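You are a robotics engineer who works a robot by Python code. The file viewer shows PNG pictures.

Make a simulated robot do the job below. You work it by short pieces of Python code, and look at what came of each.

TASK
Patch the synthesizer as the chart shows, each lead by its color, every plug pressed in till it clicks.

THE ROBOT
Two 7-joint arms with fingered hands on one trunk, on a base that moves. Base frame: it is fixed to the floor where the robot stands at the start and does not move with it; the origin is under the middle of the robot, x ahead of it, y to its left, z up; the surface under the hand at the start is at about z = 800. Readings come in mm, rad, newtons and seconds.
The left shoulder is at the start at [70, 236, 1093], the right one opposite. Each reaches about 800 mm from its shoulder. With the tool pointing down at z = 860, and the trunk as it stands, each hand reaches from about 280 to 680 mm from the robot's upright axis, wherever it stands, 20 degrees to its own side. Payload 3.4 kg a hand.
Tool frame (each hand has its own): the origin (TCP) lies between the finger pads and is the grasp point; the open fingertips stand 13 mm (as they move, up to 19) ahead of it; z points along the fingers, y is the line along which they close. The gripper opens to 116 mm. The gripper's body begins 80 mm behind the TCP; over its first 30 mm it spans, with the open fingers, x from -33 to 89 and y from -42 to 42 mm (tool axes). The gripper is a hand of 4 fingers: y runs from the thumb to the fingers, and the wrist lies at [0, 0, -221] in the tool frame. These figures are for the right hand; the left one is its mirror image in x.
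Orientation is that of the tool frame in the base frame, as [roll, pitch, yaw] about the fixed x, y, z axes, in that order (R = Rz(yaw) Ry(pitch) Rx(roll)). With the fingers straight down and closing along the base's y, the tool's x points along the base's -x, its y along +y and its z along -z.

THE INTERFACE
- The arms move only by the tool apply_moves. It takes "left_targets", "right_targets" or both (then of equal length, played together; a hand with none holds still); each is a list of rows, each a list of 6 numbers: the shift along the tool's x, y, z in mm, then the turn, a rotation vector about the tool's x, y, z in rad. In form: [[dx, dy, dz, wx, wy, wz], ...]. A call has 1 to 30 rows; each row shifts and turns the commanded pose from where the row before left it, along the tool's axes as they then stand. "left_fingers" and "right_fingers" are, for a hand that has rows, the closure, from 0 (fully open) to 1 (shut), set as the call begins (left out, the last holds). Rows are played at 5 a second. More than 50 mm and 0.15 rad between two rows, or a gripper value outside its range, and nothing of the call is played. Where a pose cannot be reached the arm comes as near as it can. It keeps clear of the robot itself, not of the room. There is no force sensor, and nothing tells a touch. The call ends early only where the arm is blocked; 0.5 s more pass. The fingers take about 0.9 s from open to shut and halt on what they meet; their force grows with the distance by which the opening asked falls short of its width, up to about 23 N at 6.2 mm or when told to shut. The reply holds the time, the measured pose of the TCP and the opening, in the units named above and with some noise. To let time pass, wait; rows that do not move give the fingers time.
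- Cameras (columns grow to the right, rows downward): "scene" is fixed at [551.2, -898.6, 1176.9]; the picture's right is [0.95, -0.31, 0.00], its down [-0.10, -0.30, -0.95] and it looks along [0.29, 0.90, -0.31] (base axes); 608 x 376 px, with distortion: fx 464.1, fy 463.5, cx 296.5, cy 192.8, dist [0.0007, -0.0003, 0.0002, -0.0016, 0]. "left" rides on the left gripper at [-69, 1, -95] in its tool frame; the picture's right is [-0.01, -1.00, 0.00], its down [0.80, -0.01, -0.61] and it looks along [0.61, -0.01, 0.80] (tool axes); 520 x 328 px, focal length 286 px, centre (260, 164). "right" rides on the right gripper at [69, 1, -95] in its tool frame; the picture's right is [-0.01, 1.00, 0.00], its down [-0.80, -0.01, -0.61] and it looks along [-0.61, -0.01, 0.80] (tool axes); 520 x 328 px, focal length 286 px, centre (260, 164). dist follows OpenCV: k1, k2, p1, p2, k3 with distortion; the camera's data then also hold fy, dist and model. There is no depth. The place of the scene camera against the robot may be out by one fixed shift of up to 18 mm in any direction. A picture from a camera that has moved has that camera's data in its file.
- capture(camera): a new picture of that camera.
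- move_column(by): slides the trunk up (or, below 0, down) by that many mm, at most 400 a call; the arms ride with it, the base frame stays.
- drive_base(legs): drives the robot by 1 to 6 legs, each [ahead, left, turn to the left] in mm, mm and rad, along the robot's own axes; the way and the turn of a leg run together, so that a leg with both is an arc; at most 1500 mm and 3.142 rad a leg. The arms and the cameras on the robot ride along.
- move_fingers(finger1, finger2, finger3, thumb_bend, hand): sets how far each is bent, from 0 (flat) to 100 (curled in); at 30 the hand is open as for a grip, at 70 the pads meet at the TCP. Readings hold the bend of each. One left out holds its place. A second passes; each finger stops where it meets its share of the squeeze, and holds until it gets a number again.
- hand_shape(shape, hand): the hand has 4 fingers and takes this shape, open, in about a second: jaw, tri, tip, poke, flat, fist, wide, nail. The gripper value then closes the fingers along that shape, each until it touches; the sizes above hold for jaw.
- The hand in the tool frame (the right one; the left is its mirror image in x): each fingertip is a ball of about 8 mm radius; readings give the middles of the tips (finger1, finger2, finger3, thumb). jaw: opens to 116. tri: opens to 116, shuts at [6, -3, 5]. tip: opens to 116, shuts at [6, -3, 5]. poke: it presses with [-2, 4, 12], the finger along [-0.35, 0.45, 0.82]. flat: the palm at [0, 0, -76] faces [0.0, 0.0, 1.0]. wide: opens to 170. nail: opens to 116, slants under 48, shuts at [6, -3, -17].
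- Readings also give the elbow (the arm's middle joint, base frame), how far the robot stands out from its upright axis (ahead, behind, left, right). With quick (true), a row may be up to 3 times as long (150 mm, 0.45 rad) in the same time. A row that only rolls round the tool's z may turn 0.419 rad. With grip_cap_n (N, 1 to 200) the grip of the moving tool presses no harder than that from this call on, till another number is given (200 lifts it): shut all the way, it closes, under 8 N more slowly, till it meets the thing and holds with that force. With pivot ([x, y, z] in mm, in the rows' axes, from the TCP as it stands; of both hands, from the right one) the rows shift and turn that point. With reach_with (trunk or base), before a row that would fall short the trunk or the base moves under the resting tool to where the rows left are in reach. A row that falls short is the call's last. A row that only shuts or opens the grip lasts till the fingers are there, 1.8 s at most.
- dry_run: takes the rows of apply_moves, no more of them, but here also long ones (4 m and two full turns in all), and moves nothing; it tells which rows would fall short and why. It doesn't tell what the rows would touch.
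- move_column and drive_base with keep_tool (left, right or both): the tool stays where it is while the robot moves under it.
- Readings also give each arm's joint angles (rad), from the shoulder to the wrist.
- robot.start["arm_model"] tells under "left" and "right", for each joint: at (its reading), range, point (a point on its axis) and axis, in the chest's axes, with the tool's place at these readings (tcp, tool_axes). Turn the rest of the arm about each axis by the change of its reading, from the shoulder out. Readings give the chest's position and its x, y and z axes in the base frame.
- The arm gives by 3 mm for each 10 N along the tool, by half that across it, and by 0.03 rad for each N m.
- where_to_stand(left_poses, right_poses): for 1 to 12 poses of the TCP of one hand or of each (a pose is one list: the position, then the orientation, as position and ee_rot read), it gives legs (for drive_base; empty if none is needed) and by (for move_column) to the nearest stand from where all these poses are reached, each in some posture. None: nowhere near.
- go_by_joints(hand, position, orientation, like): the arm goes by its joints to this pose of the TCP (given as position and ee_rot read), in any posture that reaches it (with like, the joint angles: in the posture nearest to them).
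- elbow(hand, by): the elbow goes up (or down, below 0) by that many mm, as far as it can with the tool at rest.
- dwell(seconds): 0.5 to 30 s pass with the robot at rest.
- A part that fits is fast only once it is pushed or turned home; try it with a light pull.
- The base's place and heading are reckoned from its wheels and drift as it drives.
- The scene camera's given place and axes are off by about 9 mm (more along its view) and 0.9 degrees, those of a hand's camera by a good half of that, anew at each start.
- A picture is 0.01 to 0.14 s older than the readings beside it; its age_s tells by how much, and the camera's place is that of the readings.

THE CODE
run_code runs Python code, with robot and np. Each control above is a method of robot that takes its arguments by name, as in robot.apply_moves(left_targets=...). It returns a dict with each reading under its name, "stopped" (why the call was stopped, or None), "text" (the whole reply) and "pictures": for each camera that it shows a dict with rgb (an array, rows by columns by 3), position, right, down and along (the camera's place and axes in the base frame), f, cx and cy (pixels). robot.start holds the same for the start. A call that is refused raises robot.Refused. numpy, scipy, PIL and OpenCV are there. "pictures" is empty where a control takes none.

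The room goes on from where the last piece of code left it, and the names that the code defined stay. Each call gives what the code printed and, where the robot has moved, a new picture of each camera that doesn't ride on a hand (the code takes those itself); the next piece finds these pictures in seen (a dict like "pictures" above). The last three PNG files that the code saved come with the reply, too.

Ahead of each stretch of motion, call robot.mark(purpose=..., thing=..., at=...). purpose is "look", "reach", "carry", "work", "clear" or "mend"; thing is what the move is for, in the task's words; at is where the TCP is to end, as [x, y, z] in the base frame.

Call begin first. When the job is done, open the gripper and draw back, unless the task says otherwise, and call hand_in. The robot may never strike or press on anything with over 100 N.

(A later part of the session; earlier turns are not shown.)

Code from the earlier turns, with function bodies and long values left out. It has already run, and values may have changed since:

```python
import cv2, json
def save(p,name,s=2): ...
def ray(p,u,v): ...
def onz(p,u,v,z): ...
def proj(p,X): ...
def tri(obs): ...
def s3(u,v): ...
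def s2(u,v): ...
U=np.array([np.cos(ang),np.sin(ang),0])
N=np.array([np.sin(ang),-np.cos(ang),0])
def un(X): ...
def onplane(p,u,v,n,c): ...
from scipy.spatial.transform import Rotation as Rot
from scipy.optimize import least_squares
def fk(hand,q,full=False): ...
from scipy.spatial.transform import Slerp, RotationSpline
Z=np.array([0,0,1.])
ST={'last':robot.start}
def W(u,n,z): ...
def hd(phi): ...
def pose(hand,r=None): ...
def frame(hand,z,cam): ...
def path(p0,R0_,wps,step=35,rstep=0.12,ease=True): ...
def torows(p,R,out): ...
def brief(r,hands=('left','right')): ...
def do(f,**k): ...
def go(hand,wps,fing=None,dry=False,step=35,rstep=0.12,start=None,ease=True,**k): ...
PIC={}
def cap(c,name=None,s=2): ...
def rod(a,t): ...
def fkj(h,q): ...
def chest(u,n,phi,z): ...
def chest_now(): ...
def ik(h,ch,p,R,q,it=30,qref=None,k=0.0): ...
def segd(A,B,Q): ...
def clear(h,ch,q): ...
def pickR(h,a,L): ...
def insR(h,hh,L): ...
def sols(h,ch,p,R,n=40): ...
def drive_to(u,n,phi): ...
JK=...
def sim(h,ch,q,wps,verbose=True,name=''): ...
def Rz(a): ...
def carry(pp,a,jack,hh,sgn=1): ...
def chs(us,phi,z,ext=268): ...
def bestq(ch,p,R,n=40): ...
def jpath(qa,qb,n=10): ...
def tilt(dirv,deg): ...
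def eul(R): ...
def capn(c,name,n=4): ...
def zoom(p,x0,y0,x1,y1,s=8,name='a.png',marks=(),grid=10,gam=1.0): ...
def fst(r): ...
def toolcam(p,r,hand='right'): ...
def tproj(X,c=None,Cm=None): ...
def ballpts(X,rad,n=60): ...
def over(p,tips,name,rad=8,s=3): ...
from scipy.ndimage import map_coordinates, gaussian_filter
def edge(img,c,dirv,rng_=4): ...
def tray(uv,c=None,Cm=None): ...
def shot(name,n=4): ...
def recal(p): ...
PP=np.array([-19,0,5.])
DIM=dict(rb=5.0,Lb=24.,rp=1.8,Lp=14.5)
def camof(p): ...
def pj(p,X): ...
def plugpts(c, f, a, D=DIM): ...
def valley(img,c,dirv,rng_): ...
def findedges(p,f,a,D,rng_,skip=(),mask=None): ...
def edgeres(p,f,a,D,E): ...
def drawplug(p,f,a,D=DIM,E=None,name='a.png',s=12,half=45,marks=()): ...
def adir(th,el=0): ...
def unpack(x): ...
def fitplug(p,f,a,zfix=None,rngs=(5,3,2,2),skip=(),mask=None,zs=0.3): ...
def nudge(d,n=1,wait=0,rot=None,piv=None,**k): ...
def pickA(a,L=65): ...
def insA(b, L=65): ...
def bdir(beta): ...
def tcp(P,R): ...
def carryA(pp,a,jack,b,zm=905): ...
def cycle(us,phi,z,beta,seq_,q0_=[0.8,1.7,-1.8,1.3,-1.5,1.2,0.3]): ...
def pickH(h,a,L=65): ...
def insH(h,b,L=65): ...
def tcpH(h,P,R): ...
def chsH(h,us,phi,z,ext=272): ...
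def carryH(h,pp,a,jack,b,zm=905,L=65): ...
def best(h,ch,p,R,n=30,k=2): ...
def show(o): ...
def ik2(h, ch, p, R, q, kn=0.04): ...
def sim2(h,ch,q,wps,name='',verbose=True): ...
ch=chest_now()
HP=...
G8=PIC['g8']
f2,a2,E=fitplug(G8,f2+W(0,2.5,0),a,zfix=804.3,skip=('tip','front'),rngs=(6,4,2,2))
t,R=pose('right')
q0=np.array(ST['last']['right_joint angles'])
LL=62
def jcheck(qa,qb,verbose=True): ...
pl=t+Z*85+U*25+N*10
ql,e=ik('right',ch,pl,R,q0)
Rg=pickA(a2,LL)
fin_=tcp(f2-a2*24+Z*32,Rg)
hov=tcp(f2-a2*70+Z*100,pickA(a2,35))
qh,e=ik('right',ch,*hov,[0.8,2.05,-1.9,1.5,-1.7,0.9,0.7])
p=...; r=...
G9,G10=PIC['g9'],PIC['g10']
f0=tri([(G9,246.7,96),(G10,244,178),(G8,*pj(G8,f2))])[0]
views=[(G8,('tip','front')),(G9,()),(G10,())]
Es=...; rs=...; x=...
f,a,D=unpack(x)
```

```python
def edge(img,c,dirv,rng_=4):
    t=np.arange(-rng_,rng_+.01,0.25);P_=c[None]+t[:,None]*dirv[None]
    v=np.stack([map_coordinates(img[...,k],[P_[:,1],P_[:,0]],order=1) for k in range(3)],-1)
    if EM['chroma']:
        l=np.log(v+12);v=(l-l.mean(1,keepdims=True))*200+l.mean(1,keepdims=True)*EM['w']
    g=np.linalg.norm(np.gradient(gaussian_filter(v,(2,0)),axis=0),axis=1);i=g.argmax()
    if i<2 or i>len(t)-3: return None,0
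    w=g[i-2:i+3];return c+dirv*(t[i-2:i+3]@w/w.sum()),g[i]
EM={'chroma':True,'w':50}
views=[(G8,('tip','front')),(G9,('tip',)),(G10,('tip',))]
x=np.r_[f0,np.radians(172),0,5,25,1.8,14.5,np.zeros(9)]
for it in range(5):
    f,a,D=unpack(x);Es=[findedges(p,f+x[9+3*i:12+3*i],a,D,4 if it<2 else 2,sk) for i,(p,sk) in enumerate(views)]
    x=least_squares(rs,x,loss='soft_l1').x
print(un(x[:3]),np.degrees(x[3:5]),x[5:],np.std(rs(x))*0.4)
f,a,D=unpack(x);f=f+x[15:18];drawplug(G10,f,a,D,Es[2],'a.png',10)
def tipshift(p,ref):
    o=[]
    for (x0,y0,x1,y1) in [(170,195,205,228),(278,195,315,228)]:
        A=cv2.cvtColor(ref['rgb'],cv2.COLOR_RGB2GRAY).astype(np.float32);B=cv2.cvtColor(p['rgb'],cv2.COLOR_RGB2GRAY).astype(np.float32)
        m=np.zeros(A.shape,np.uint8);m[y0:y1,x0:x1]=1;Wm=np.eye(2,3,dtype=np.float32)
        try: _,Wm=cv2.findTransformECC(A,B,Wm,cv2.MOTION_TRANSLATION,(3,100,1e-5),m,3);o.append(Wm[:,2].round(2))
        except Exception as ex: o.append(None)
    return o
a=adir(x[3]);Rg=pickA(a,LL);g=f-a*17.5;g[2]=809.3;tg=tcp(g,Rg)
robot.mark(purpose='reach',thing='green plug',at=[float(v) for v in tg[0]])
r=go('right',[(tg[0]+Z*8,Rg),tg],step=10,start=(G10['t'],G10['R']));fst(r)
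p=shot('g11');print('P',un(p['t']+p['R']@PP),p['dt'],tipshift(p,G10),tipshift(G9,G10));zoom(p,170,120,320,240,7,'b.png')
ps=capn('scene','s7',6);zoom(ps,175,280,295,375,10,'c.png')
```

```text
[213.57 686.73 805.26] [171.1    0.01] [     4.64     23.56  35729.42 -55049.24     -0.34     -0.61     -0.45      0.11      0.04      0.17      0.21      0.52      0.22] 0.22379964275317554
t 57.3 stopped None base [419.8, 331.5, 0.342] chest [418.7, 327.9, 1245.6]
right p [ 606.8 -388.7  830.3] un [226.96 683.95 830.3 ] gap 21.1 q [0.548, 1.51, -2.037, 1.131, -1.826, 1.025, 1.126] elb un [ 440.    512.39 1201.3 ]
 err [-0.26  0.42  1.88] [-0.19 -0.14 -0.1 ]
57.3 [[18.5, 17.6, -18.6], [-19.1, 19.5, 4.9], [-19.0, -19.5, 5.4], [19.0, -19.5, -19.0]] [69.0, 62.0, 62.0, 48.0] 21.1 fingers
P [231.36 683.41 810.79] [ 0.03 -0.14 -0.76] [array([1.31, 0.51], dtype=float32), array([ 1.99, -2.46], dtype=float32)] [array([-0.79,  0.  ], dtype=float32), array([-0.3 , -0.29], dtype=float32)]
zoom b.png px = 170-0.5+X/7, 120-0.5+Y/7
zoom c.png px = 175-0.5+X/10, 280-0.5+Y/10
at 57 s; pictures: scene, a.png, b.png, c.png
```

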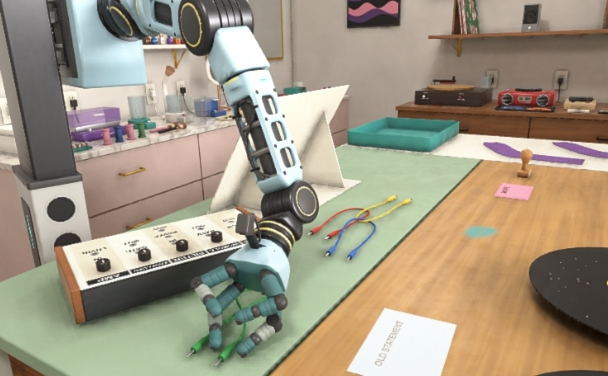

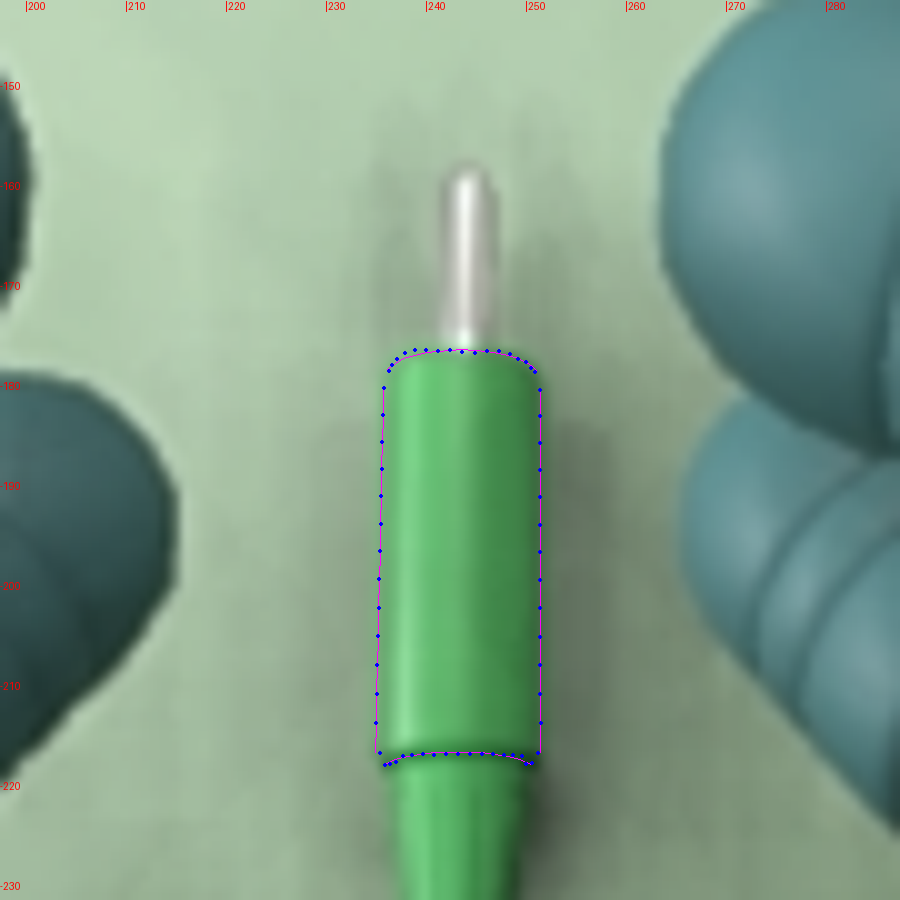

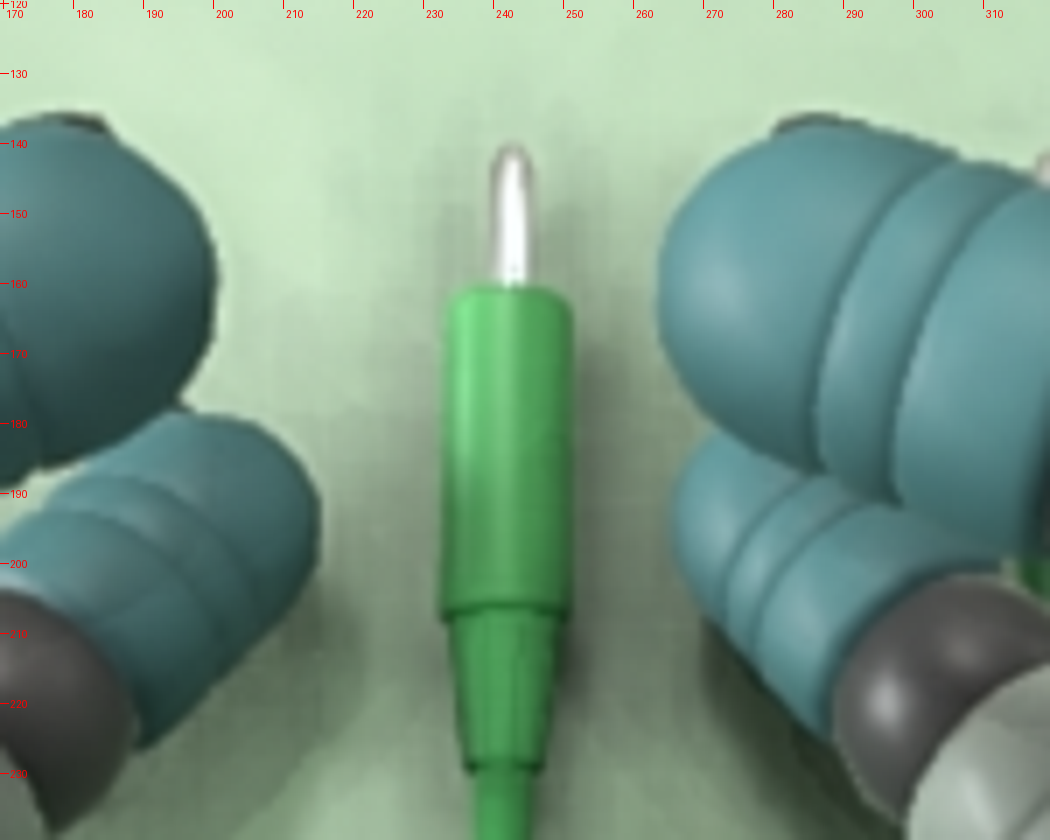

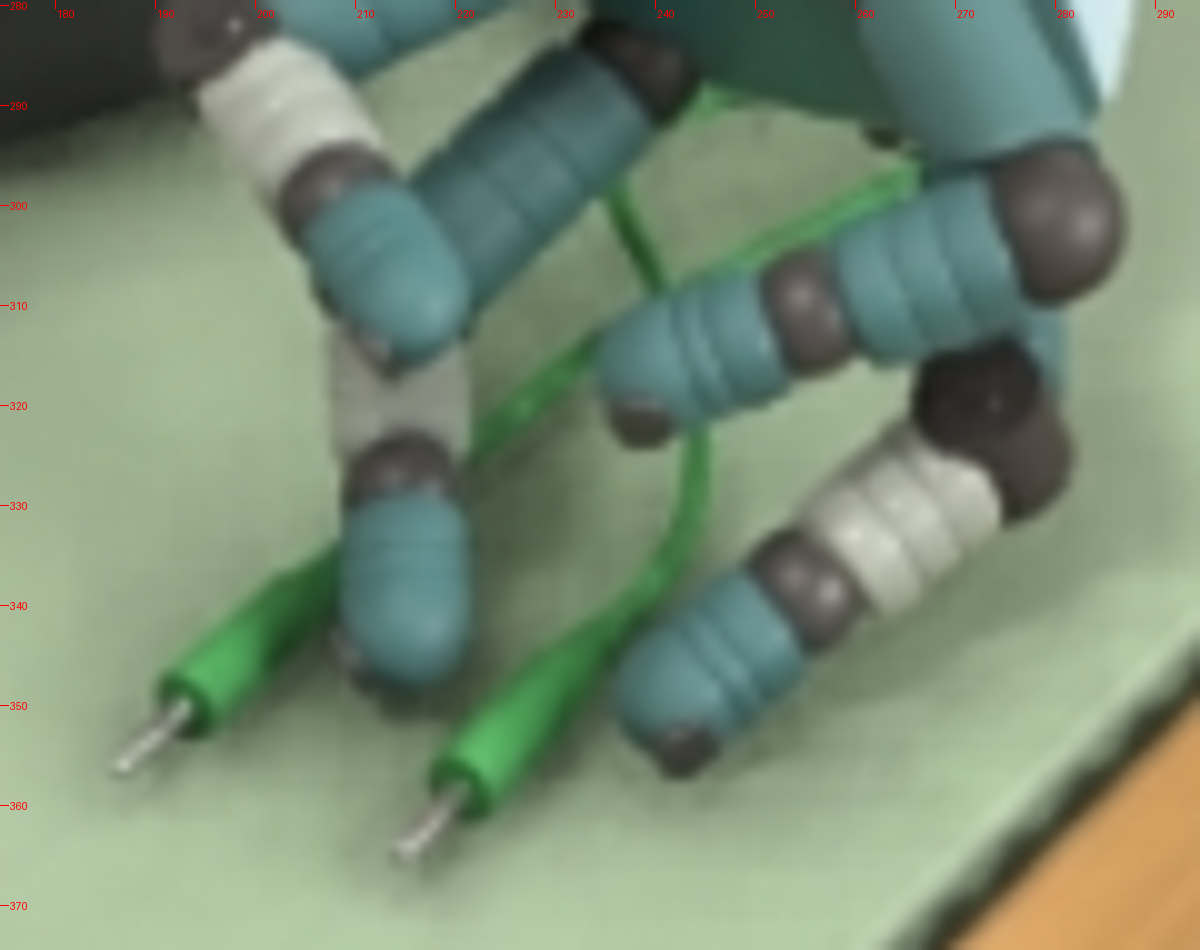

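```python
DIM.update(rb=4.68,Lb=23.7,rp=1.7,Lp=12.5)
G11=PIC['g11'];f2,a2,E=fitplug(G11,f,a,zfix=805.3,skip=('tip',),zs=3);print('in tool',G11['R'].T@(f2-a2*17.5-G11['t']))
r=nudge(Z*-1.7,1)
p=shot('g12');print('P',un(p['t']+p['R']@PP),p['dt'])
f2,a2,E=fitplug(p,f,a,zfix=805.3,skip=('tip',),zs=3);print('in tool',p['R'].T@(f2-a2*17.5-p['t']))
r=do(robot.move_fingers,finger2=70,finger3=70,hand='right');fst(r)
p=shot('g13');print('P',un(p['t']+p['R']@PP),p['dt']);zoom(p,170,120,320,240,7,'b.png')
ps=capn('scene','s7',6);zoom(ps,175,280,295,375,10,'c.png')
```

```text
fit [213.39 686.19 805.32] 170.7 rms 0.2 {'sideA': 14, 'sideB': 14, 'front': 17, 'shoulder': 17}
in tool [-23.51   0.16   8.16]
moved [-0.36  0.61 -2.6 ] P [231.02 683.94 808.57]
57.8 [[18.5, 17.6, -18.6], [-19.1, 19.5, 4.9], [-19.0, -19.5, 5.4], [19.0, -19.5, -19.0]] [69.0, 62.0, 62.0, 48.0] 21.1 fingers
P [231.94 683.81 808.64] [1.28 1.32 0.13]
fit [213.86 686.85 804.67] 170.9 rms 0.23 {'sideA': 14, 'sideB': 14, 'front': 17, 'shoulder': 17}
in tool [-22.11  -0.13   7.59]
59.2 [[18.5, 17.6, -18.6], [-18.9, 9.7, 5.8], [-18.6, -8.8, 5.6], [19.0, -19.5, -19.0]] [69.0, 69.0, 69.0, 48.0] 21.1 fingers
P [232.21 684.02 809.24] [ 0.94  1.77 -0.07]
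zoom b.png px = 170-0.5+X/7, 120-0.5+Y/7
zoom c.png px = 175-0.5+X/10, 280-0.5+Y/10
at 59 s; pictures: scene, b.png, c.png
```

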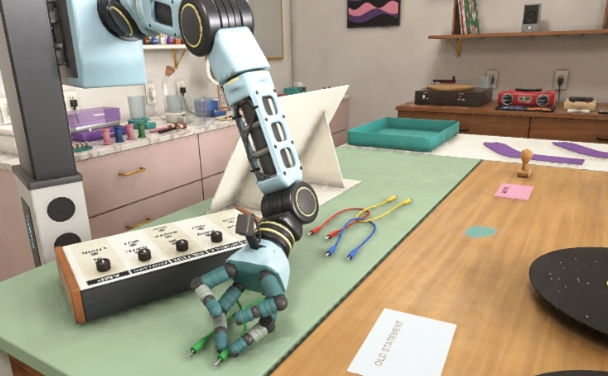

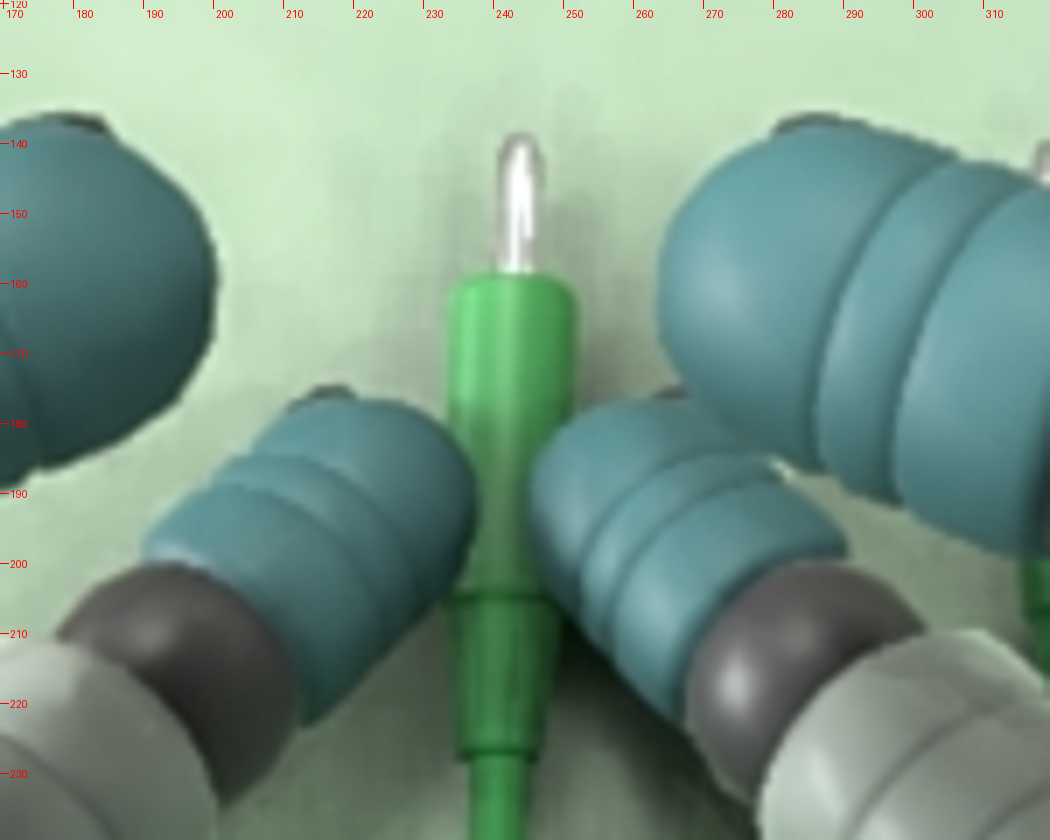

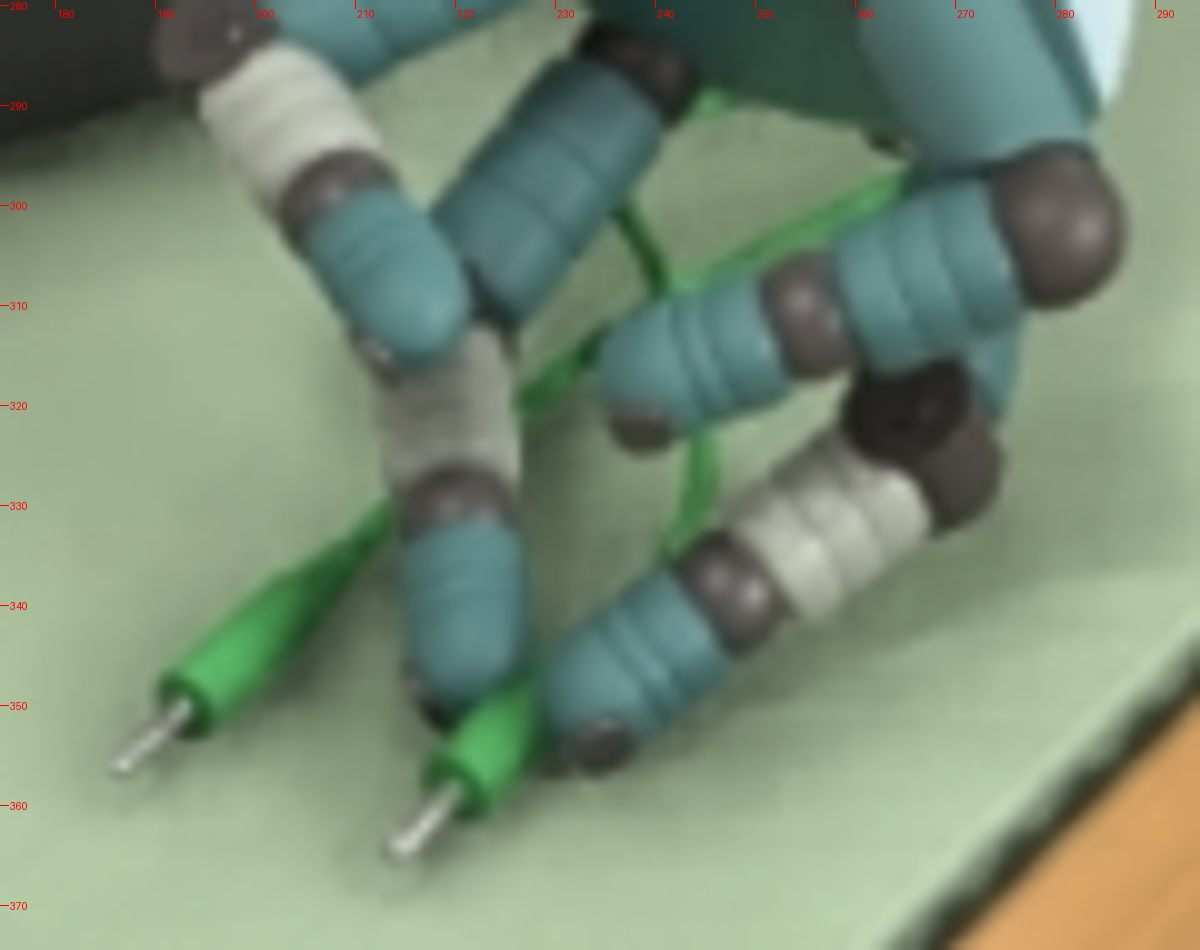

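```python
robot.mark(purpose='carry',thing='green plug',at=[float(v) for v in pose('right')[0]+Z*24])
r=nudge(Z*24,3,0)
p=shot('g14');print('P',un(p['t']+p['R']@PP),p['dt']);zoom(p,170,120,320,240,7,'b.png')
ps=capn('scene','s7',6);zoom(ps,175,280,295,375,10,'c.png')
```

```text
moved [ 0.5  -0.62 23.1 ] P [231.79 683.8  832.37]
60.3 [[18.5, 17.6, -18.6], [-18.9, 9.0, 6.6], [-18.6, -8.8, 5.6], [19.0, -19.5, -19.0]] [69.0, 69.0, 69.0, 48.0] 21.1 fingers
P [231.32 683.77 832.27] [-0.8  -0.57 -0.2 ]
zoom b.png px = 170-0.5+X/7, 120-0.5+Y/7
zoom c.png px = 175-0.5+X/10, 280-0.5+Y/10
at 60 s; pictures: scene, b.png, c.png
```

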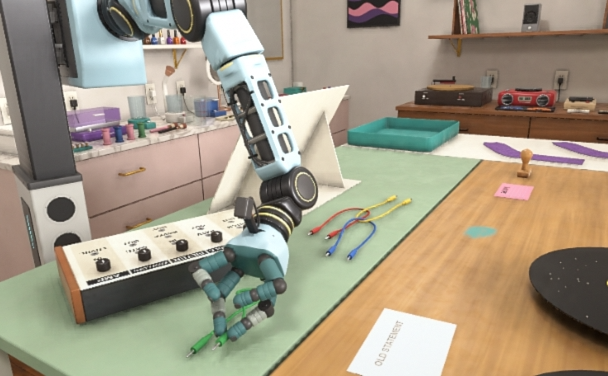

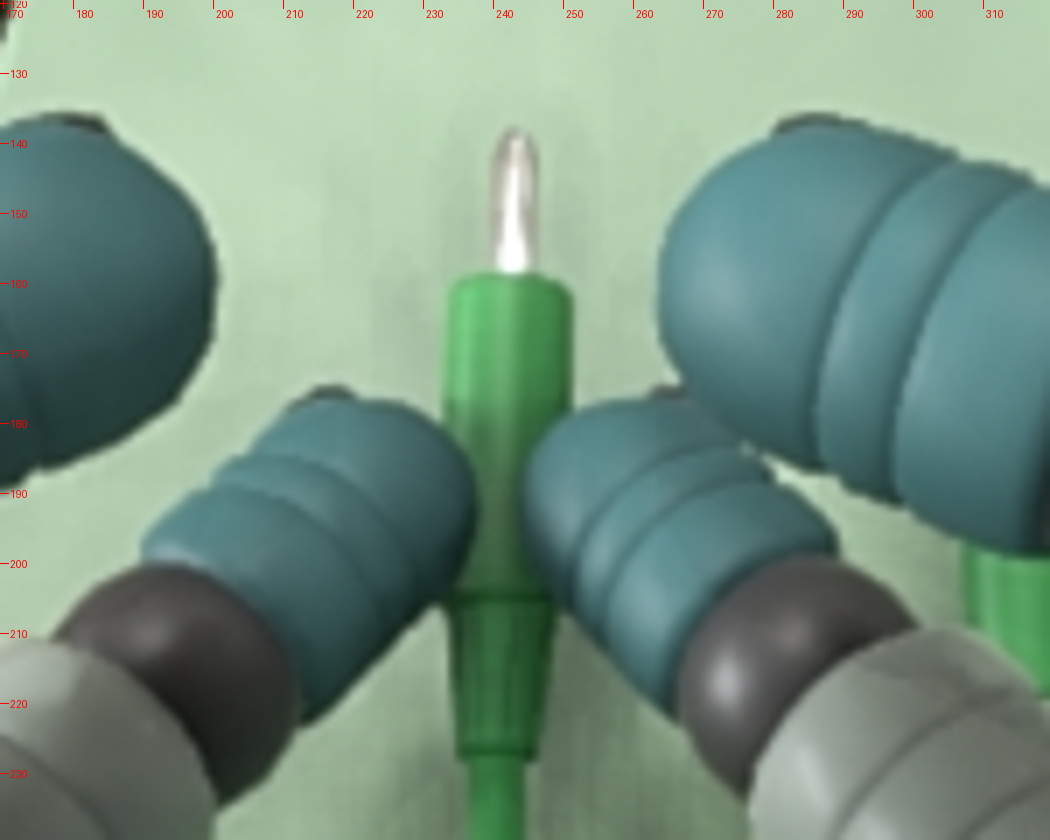

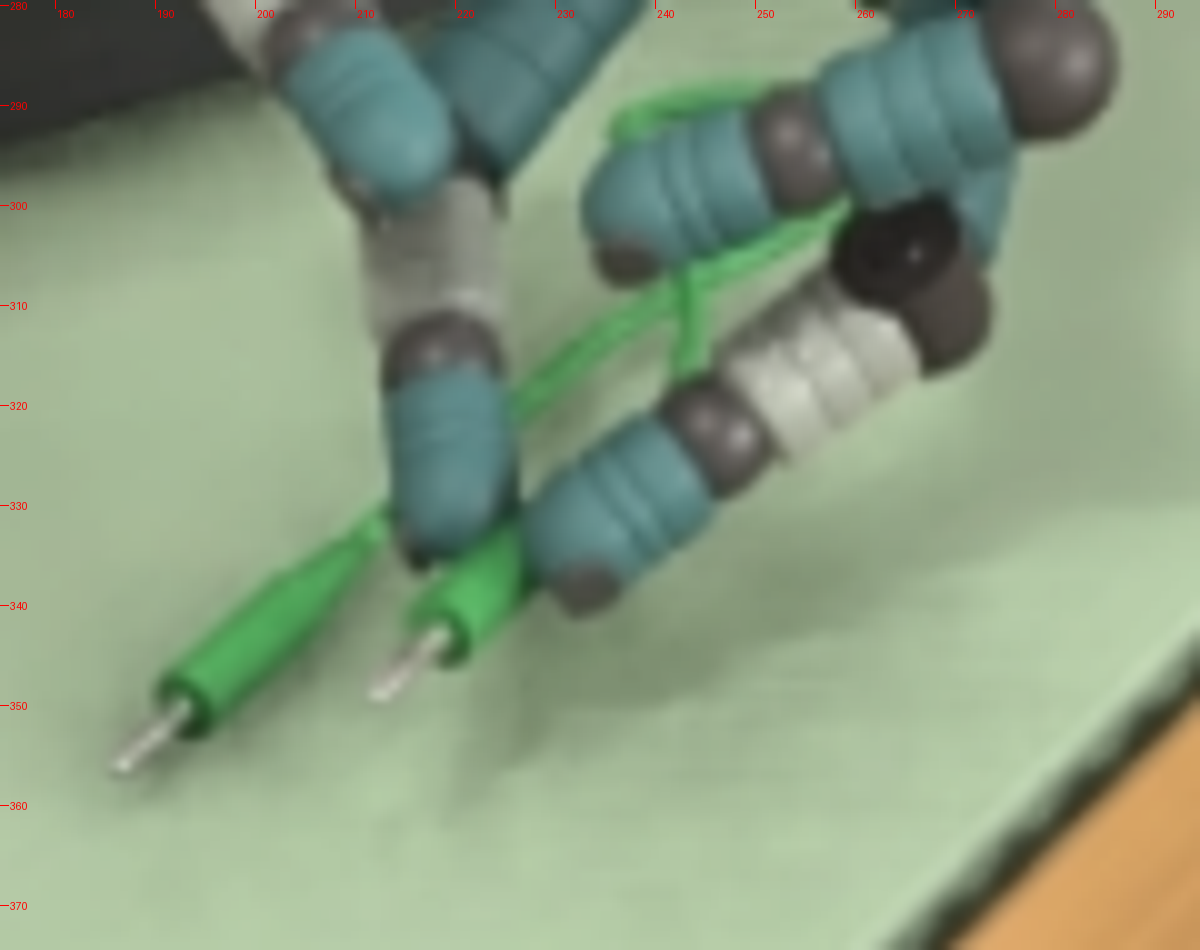

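```python
def gapx(p,row=(188,195)):
    a=p['rgb'][row[0]:row[1],225:260].astype(float).mean(0);v=a[:,2]/(a[:,1]+1);return v.round(2)
r=do(robot.dwell,seconds=2.0);fst(r)
p=shot('g15');zoom(p,170,120,320,240,7,'b.png')
for k in ('g13','g14','g15'): print(k,gapx(PIC[k])[8:26])
```

```text
62.3 [[18.5, 17.6, -18.6], [-18.9, 9.0, 6.6], [-18.6, -8.8, 5.6], [19.0, -19.5, -19.0]] [69.0, 69.0, 69.0, 48.0] 21.1 fingers
zoom b.png px = 170-0.5+X/7, 120-0.5+Y/7
g13 [0.97 0.98 0.97 0.92 0.8  0.73 0.7  0.69 0.69 0.68 0.67 0.72 0.85 0.96 1.   1.01 1.01 1.01]
g14 [0.99 0.98 0.98 0.93 0.81 0.74 0.71 0.7  0.69 0.69 0.73 0.83 0.95 1.   1.01 1.01 1.01 1.01]
g15 [0.98 0.98 0.97 0.93 0.82 0.75 0.71 0.7  0.69 0.69 0.72 0.83 0.95 1.   1.01 1.01 1.01 1.01]
at 62 s; pictures: scene, b.png
```

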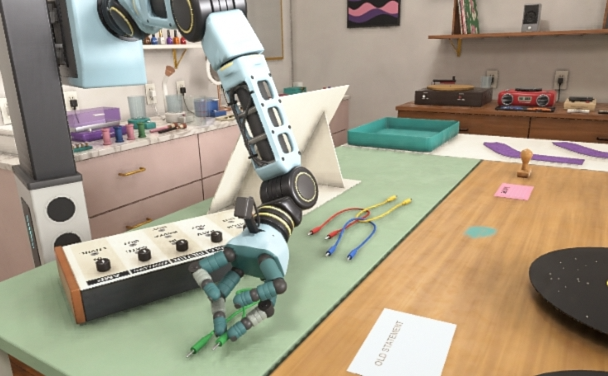

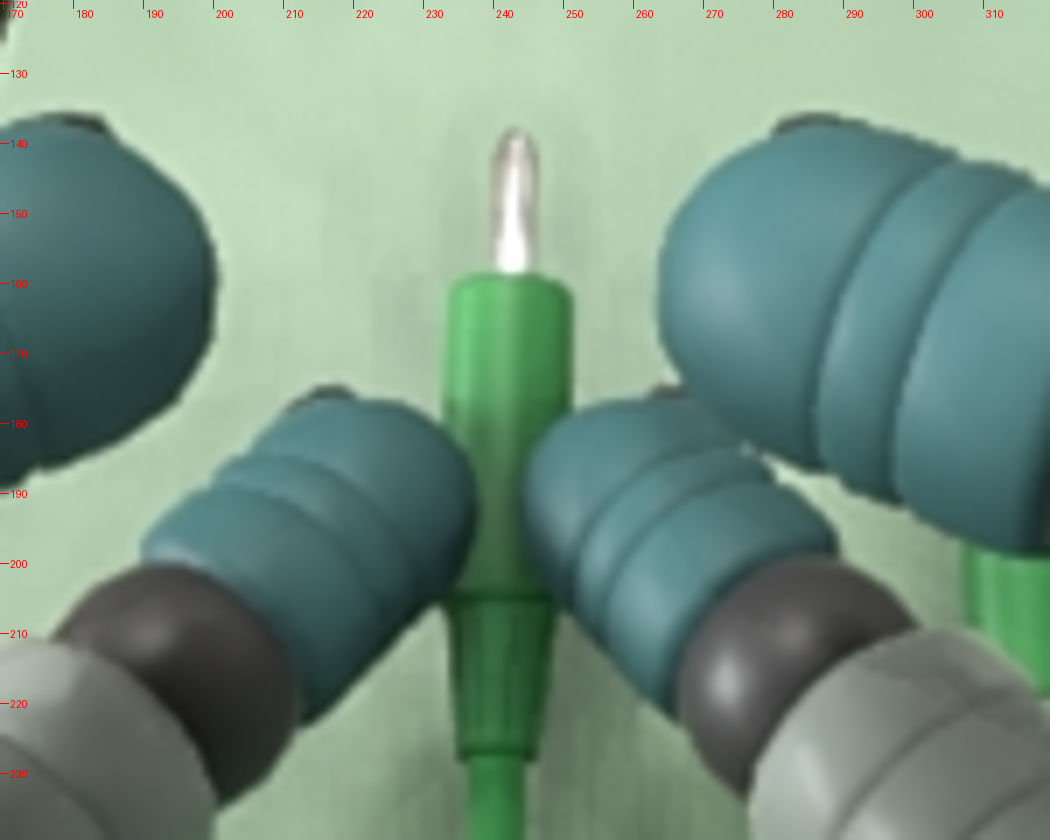

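```python
pts=[(495,277),(497,320),(508,360),(532,397),(585,455),(625,505),(643,550),(630,595),(585,613),(540,595),(527,550),(540,495),(563,445),(580,390),(590,330),(594,279)]
X=np.array([onz(G9,*s2(*q),803) for q in pts]);print('cord',np.linalg.norm(np.diff(X,axis=0),axis=1).sum(),un(X[-1]))
def toolpic(p):
    q=dict(p);q['t']=np.zeros(3);q['R']=np.eye(3);recal(q);return q
def inhand(p,f0,a0,name='a.png',sp=0.03,sd=0.8):
    q=toolpic(p);e1=np.array([0,1,0.]);e2=np.cross(a0,e1)
    def up(x):
        a=a0+e1*x[3]+e2*x[4];a/=np.linalg.norm(a);return f0+a0*x[0]+e1*x[1]+e2*x[2],a
    def mask(uv,k): return k in('sideA','sideB') and 174<uv[1]<212
    x=np.zeros(5)
    for rg in (4,3,2,2):
        E=findedges(q,*up(x),DIM,rg,('tip',),mask)
        E['shoulder']=[e for e in E['shoulder'] if 5<=e[0]<=11]
        def rs(x):
            f,a=up(x);return np.r_[edgeres(q,f,a,DIM,E)/0.3,((f-a*17.5-f0+a0*17.5)@e2)/sd,x[4]/sp]
        x=least_squares(rs,x,loss='soft_l1').x
    f,a=up(x);drawplug(q,f,a,DIM,E,name,10);print('inhand x',x[:3],np.degrees(x[3:]),'f',f,'a',a.round(3),'tip px',pj(q,f+a*DIM['Lp']))
    return f,a
aT=np.array([np.cos(np.radians(LL)),0,np.sin(np.radians(LL))]);oT=np.array([-aT[2],0,aT[0]])
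f0T=PP+np.array([0,0.4,0.7])+oT*5.2+aT*17.5
fT,aT1=inhand(PIC['g15'],f0T,aT)
ch=chest_now();q=np.array(ST['last']['right_joint angles'])
for j in ('level','envout'):
  for beta in (45,60):
    Rb=insA(bdir(beta),LL);t,R=pose('right');Pn=t+R@PP;e_=JK[j]+Z*65
    Rm=Slerp([0,1],Rot.from_matrix([R,Rb]))(0.5).as_matrix();m=(Pn+e_)/2+U*25;m[2]=925
    sim2('right',ch,q,[tcp(m,Rm),tcp(e_,Rb)],j);go('right',[tcp(m,Rm),tcp(e_,Rb)],dry=True)
```

```text
cord 332.6479681042899 [242.01 640.85 803.  ]
inhand x [ 0.82 -0.23 -0.69] [ 0.94 -1.73] f [-14.38   0.17  23.99] a [0.5  0.02 0.87] tip px [243.01 140.8 ]
level    [ 0.56  2.39 -2.11  2.05 -0.97  0.73 -1.74] elb [ 345.  409. 1394.] clr [244. 219. 224.] margin 0.07 j2 err 0.000
20 rows every row is in reach
right fingertips at the last pose, as now bent (base frame): [[490.0, -170.0, 919.0], [455.0, -139.0, 914.0], [464.0, -123.0, 914.0], [508.0, -138.0, 919.0]]
level    [ 0.68  2.43 -2.2   1.94 -0.84  0.83 -1.69] elb [ 325.  394. 1384.] clr [245. 220. 230.] margin 0.03 j2 err 0.000
19 rows every row is in reach
right fingertips at the last pose, as now bent (base frame): [[478.0, -176.0, 919.0], [453.0, -138.0, 915.0], [466.0, -125.0, 915.0], [505.0, -150.0, 919.0]]
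envout   [ 0.6   2.37 -1.95  2.08 -1.05  0.85 -1.52] elb [ 344.  415. 1386.] clr [244. 214. 214.] margin 0.10 j2 err 0.000
20 rows every row is in reach
right fingertips at the last pose, as now bent (base frame): [[549.0, -154.0, 919.0], [515.0, -124.0, 915.0], [524.0, -108.0, 915.0], [568.0, -122.0, 919.0]]
envout   [ 0.71  2.4  -2.04  1.99 -0.93  0.9  -1.46] elb [ 326.  401. 1377.] clr [245. 219. 221.] margin 0.06 j2 err 0.000
19 rows every row is in reach
right fingertips at the last pose, as now bent (base frame): [[538.0, -161.0, 919.0], [512.0, -122.0, 915.0], [525.0, -110.0, 915.0], [564.0, -135.0, 919.0]]
at 62 s; pictures: scene, a.png
```

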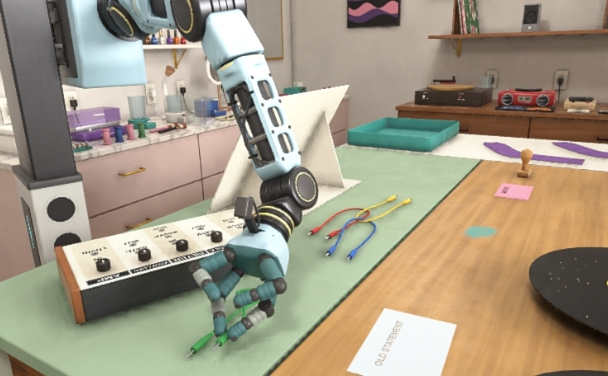

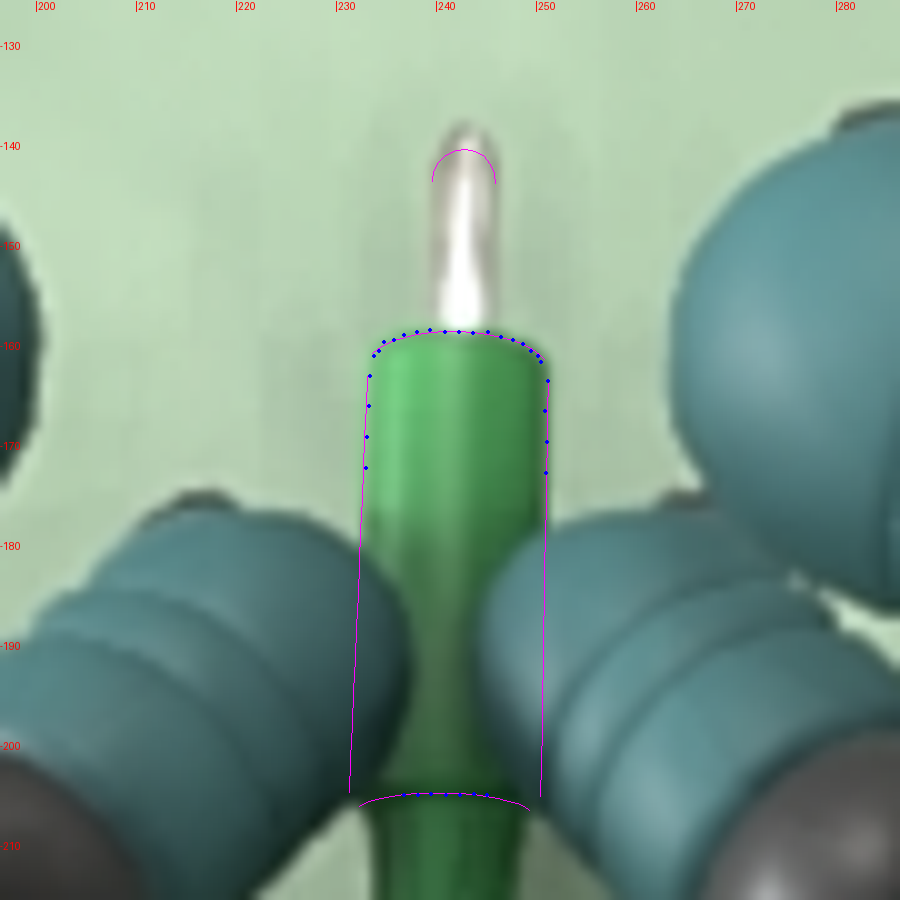

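```python
DIM['Lp']=14.0
Rb=insA(bdir(60),LL);t,R=pose('right');Pn=t+R@PP;e_=JK['envout']+Z*68+N*5
sl=Slerp([0,1],Rot.from_matrix([R,Rb]));m=(Pn+e_)/2+U*35;m[2]=925
m2=e_+bdir(60)*60+Z*12
robot.mark(purpose='carry',thing='green plug to ENVELOPE OUT',at=[float(v) for v in tcp(e_,Rb)[0]])
r=go('right',[tcp(Pn+Z*45+U*25-N*25,sl(0.18).as_matrix()),tcp(m,sl(0.55).as_matrix()),tcp(m2,sl(0.85).as_matrix())]);fst(r)
p=shot('j1');save(p,'a.png')
ps=capn('scene','s7',4);zoom(ps,40,120,340,376,4,'c.png',grid=20)
```

```text
t 66.1 stopped None base [419.8, 331.5, 0.342] chest [417.9, 328.2, 1246.0]
right p [ 574.7 -179.2  930.6] un [333.85 500.93 930.6 ] gap 21.1 q [0.773, 2.477, -1.913, 1.97, -1.101, 0.939, -1.098] elb un [ 320.79  384.07 1381.6 ]
 err [-1.48 -1.19  1.17] [ 0.39 -0.22  0.18]
66.1 [[18.5, 17.6, -18.6], [-18.9, 8.3, 4.9], [-19.4, -6.9, 4.6], [19.0, -19.5, -19.0]] [69.0, 70.0, 70.0, 48.0] 21.1 fingers
zoom c.png px = 40-0.5+X/4, 120-0.5+Y/4
at 66 s; pictures: scene, a.png, c.png
```

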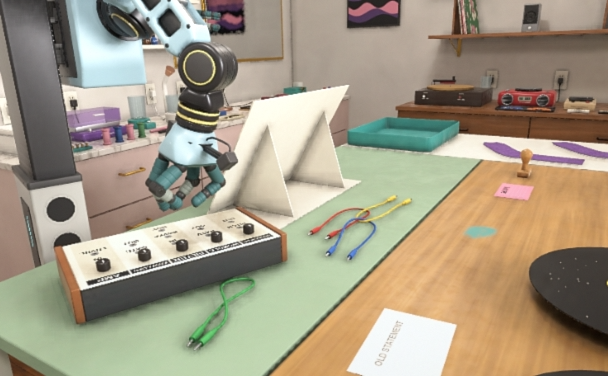

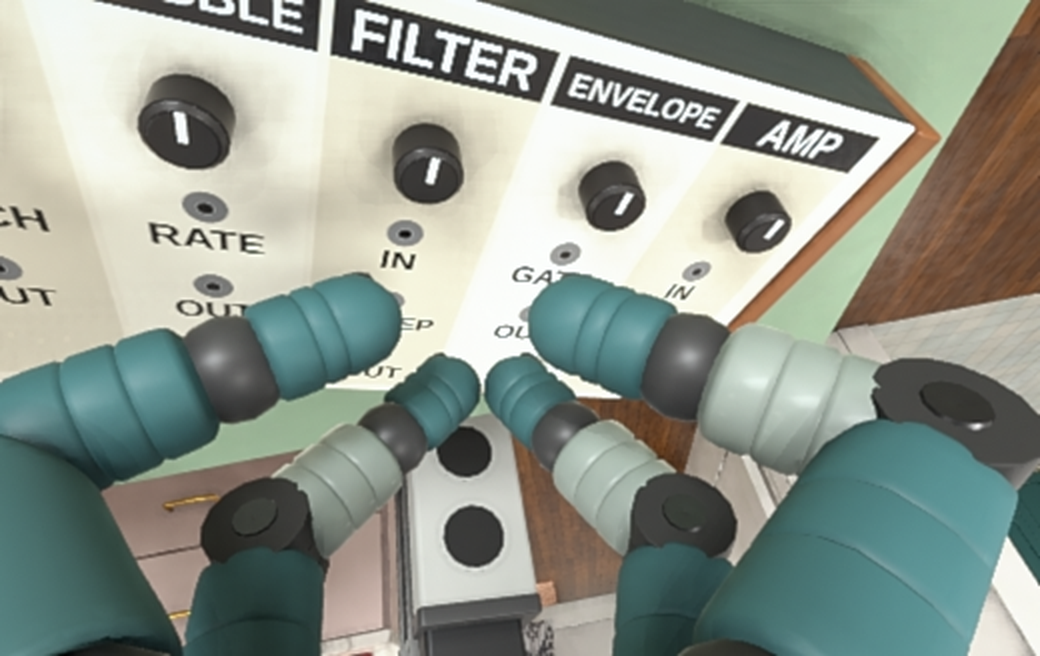

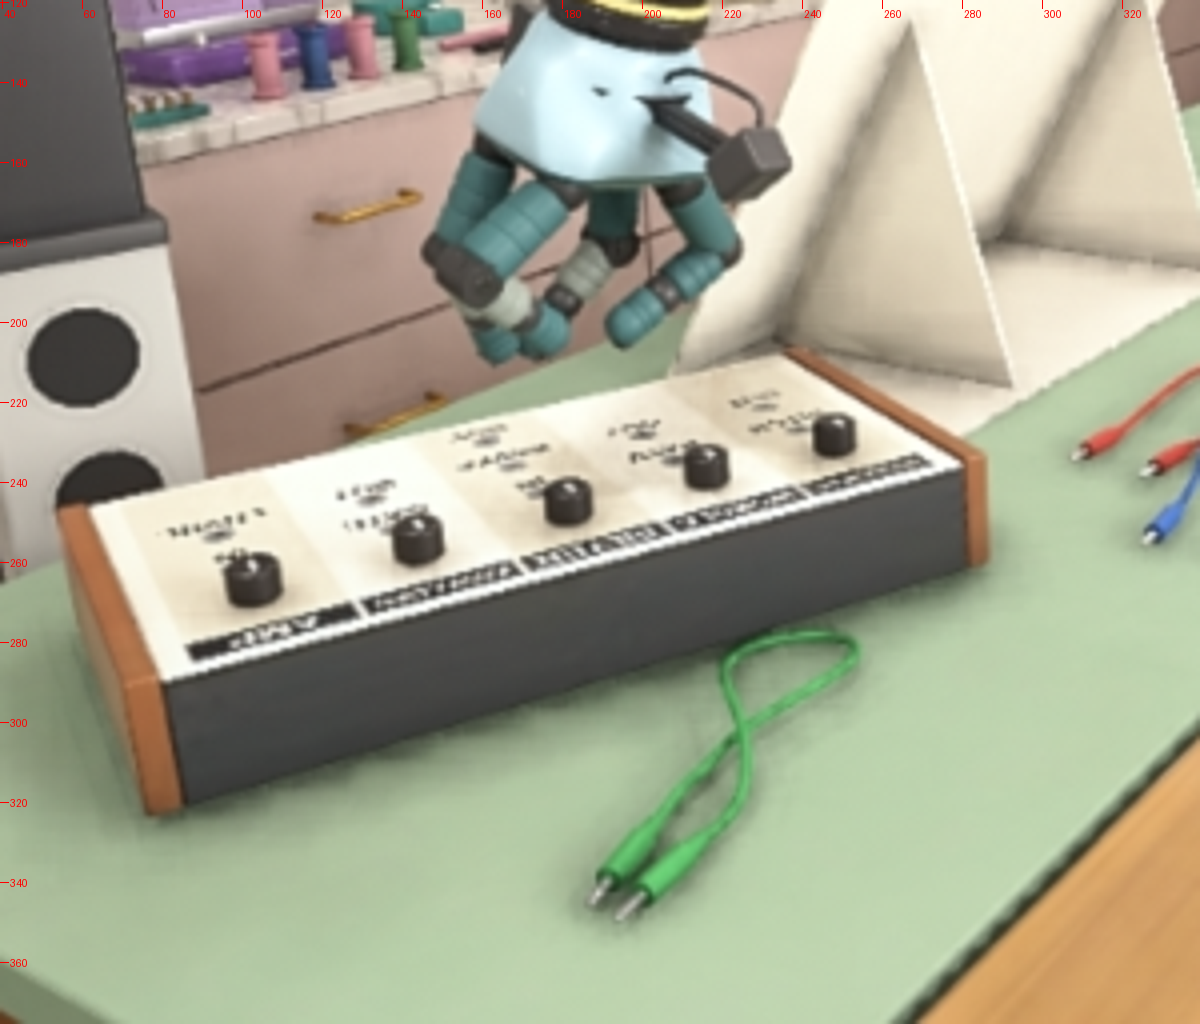

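```python
SC=capn('scene','s8',8);zoom(SC,165,265,265,360,11,'a.png')
ZT=798.8;ZP=803.5;DIM.update(rb=4.75,Lb=24.0,rp=1.75,Lp=14.0)
off=W(211.5,686.5,ZP)-onz(SC,220.7,358.2,ZP);print(un(off))
for q_ in [(200.3,343.3),(195.0,349),(191.2,340.6),(187.5,345.5),(215,330.5),(205,325.5)]: print(un(onz(SC,*q_,ZP)+off))
```

```text
zoom a.png px = 165-0.5+X/11, 265-0.5+Y/11
[ -1.97 -20.22   0.  ]
[219.43 644.5  803.5 ]
[207.27 647.1  803.5 ]
[217.12 630.54 803.5 ]
[207.18 633.94 803.5 ]
[250.53 641.46 803.5 ]
[251.69 622.07 803.5 ]
at 66 s; pictures: a.png
```

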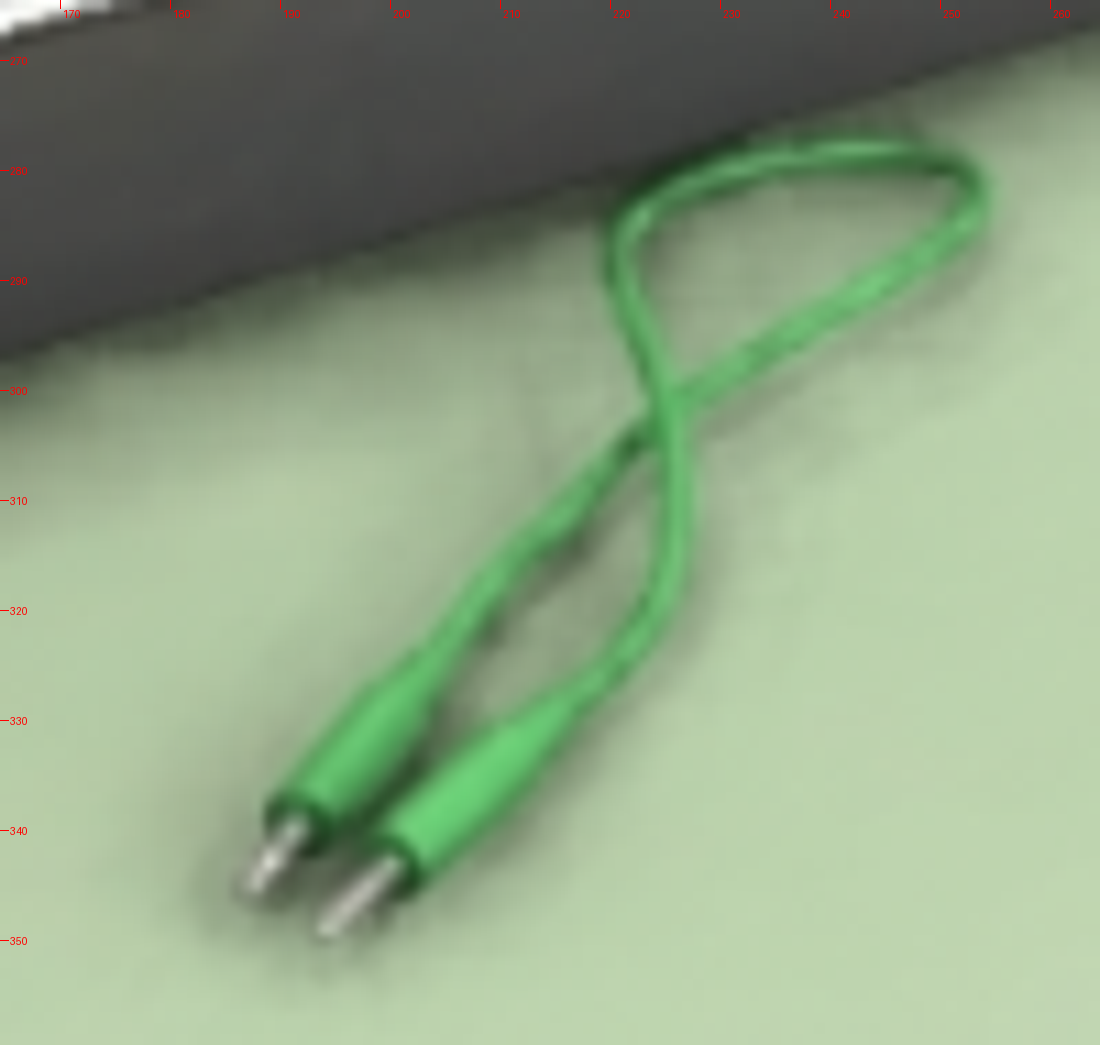

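```python
LL=68
a=adir(np.radians(172));f=W(219.5,644.5,ZP)
Rg=pickA(a,LL);t,R=pose('right');Pn=t+R@PP;e_=f-a*35+Z*32
sl=Slerp([0,1],Rot.from_matrix([R,Rg]))
robot.mark(purpose='mend',thing='green plug',at=[float(v) for v in tcp(e_,Rg)[0]])
r=do(robot.move_fingers,finger2=62,finger3=62,hand='right');fst(r)
m=W(300,610,905)
r=go('right',[tcp(m,sl(0.55).as_matrix()),tcp(e_+Z*20,sl(0.95).as_matrix()),tcp(e_,Rg)]);fst(r)
p=shot('g16');save(p,'a.png');zoom(p,190,110,320,260,7,'b.png')
```

```text
66.9 [[18.5, 17.6, -18.6], [-18.7, 18.6, 4.0], [-19.4, -19.5, 4.4], [19.0, -19.5, -19.0]] [69.0, 62.0, 62.0, 48.0] 21.1 fingers
t 70.9 stopped None base [419.8, 331.5, 0.342] chest [418.7, 328.0, 1246.0]
right p [ 598.3 -338.4  856.5] un [252.   639.51 856.5 ] gap 21.1 q [0.204, 1.602, -1.588, 1.41, -1.97, 1.276, 1.306] elb un [ 429.97  513.66 1227.6 ]
 err [-0.06  0.55  1.51] [ 0.09 -0.14 -0.36]
70.9 [[18.5, 17.6, -18.6], [-19.0, 20.1, 4.4], [-19.4, -19.5, 4.4], [19.0, -19.5, -19.0]] [69.0, 62.0, 62.0, 48.0] 21.1 fingers
zoom b.png px = 190-0.5+X/7, 110-0.5+Y/7
at 71 s; pictures: scene, a.png, b.png
```

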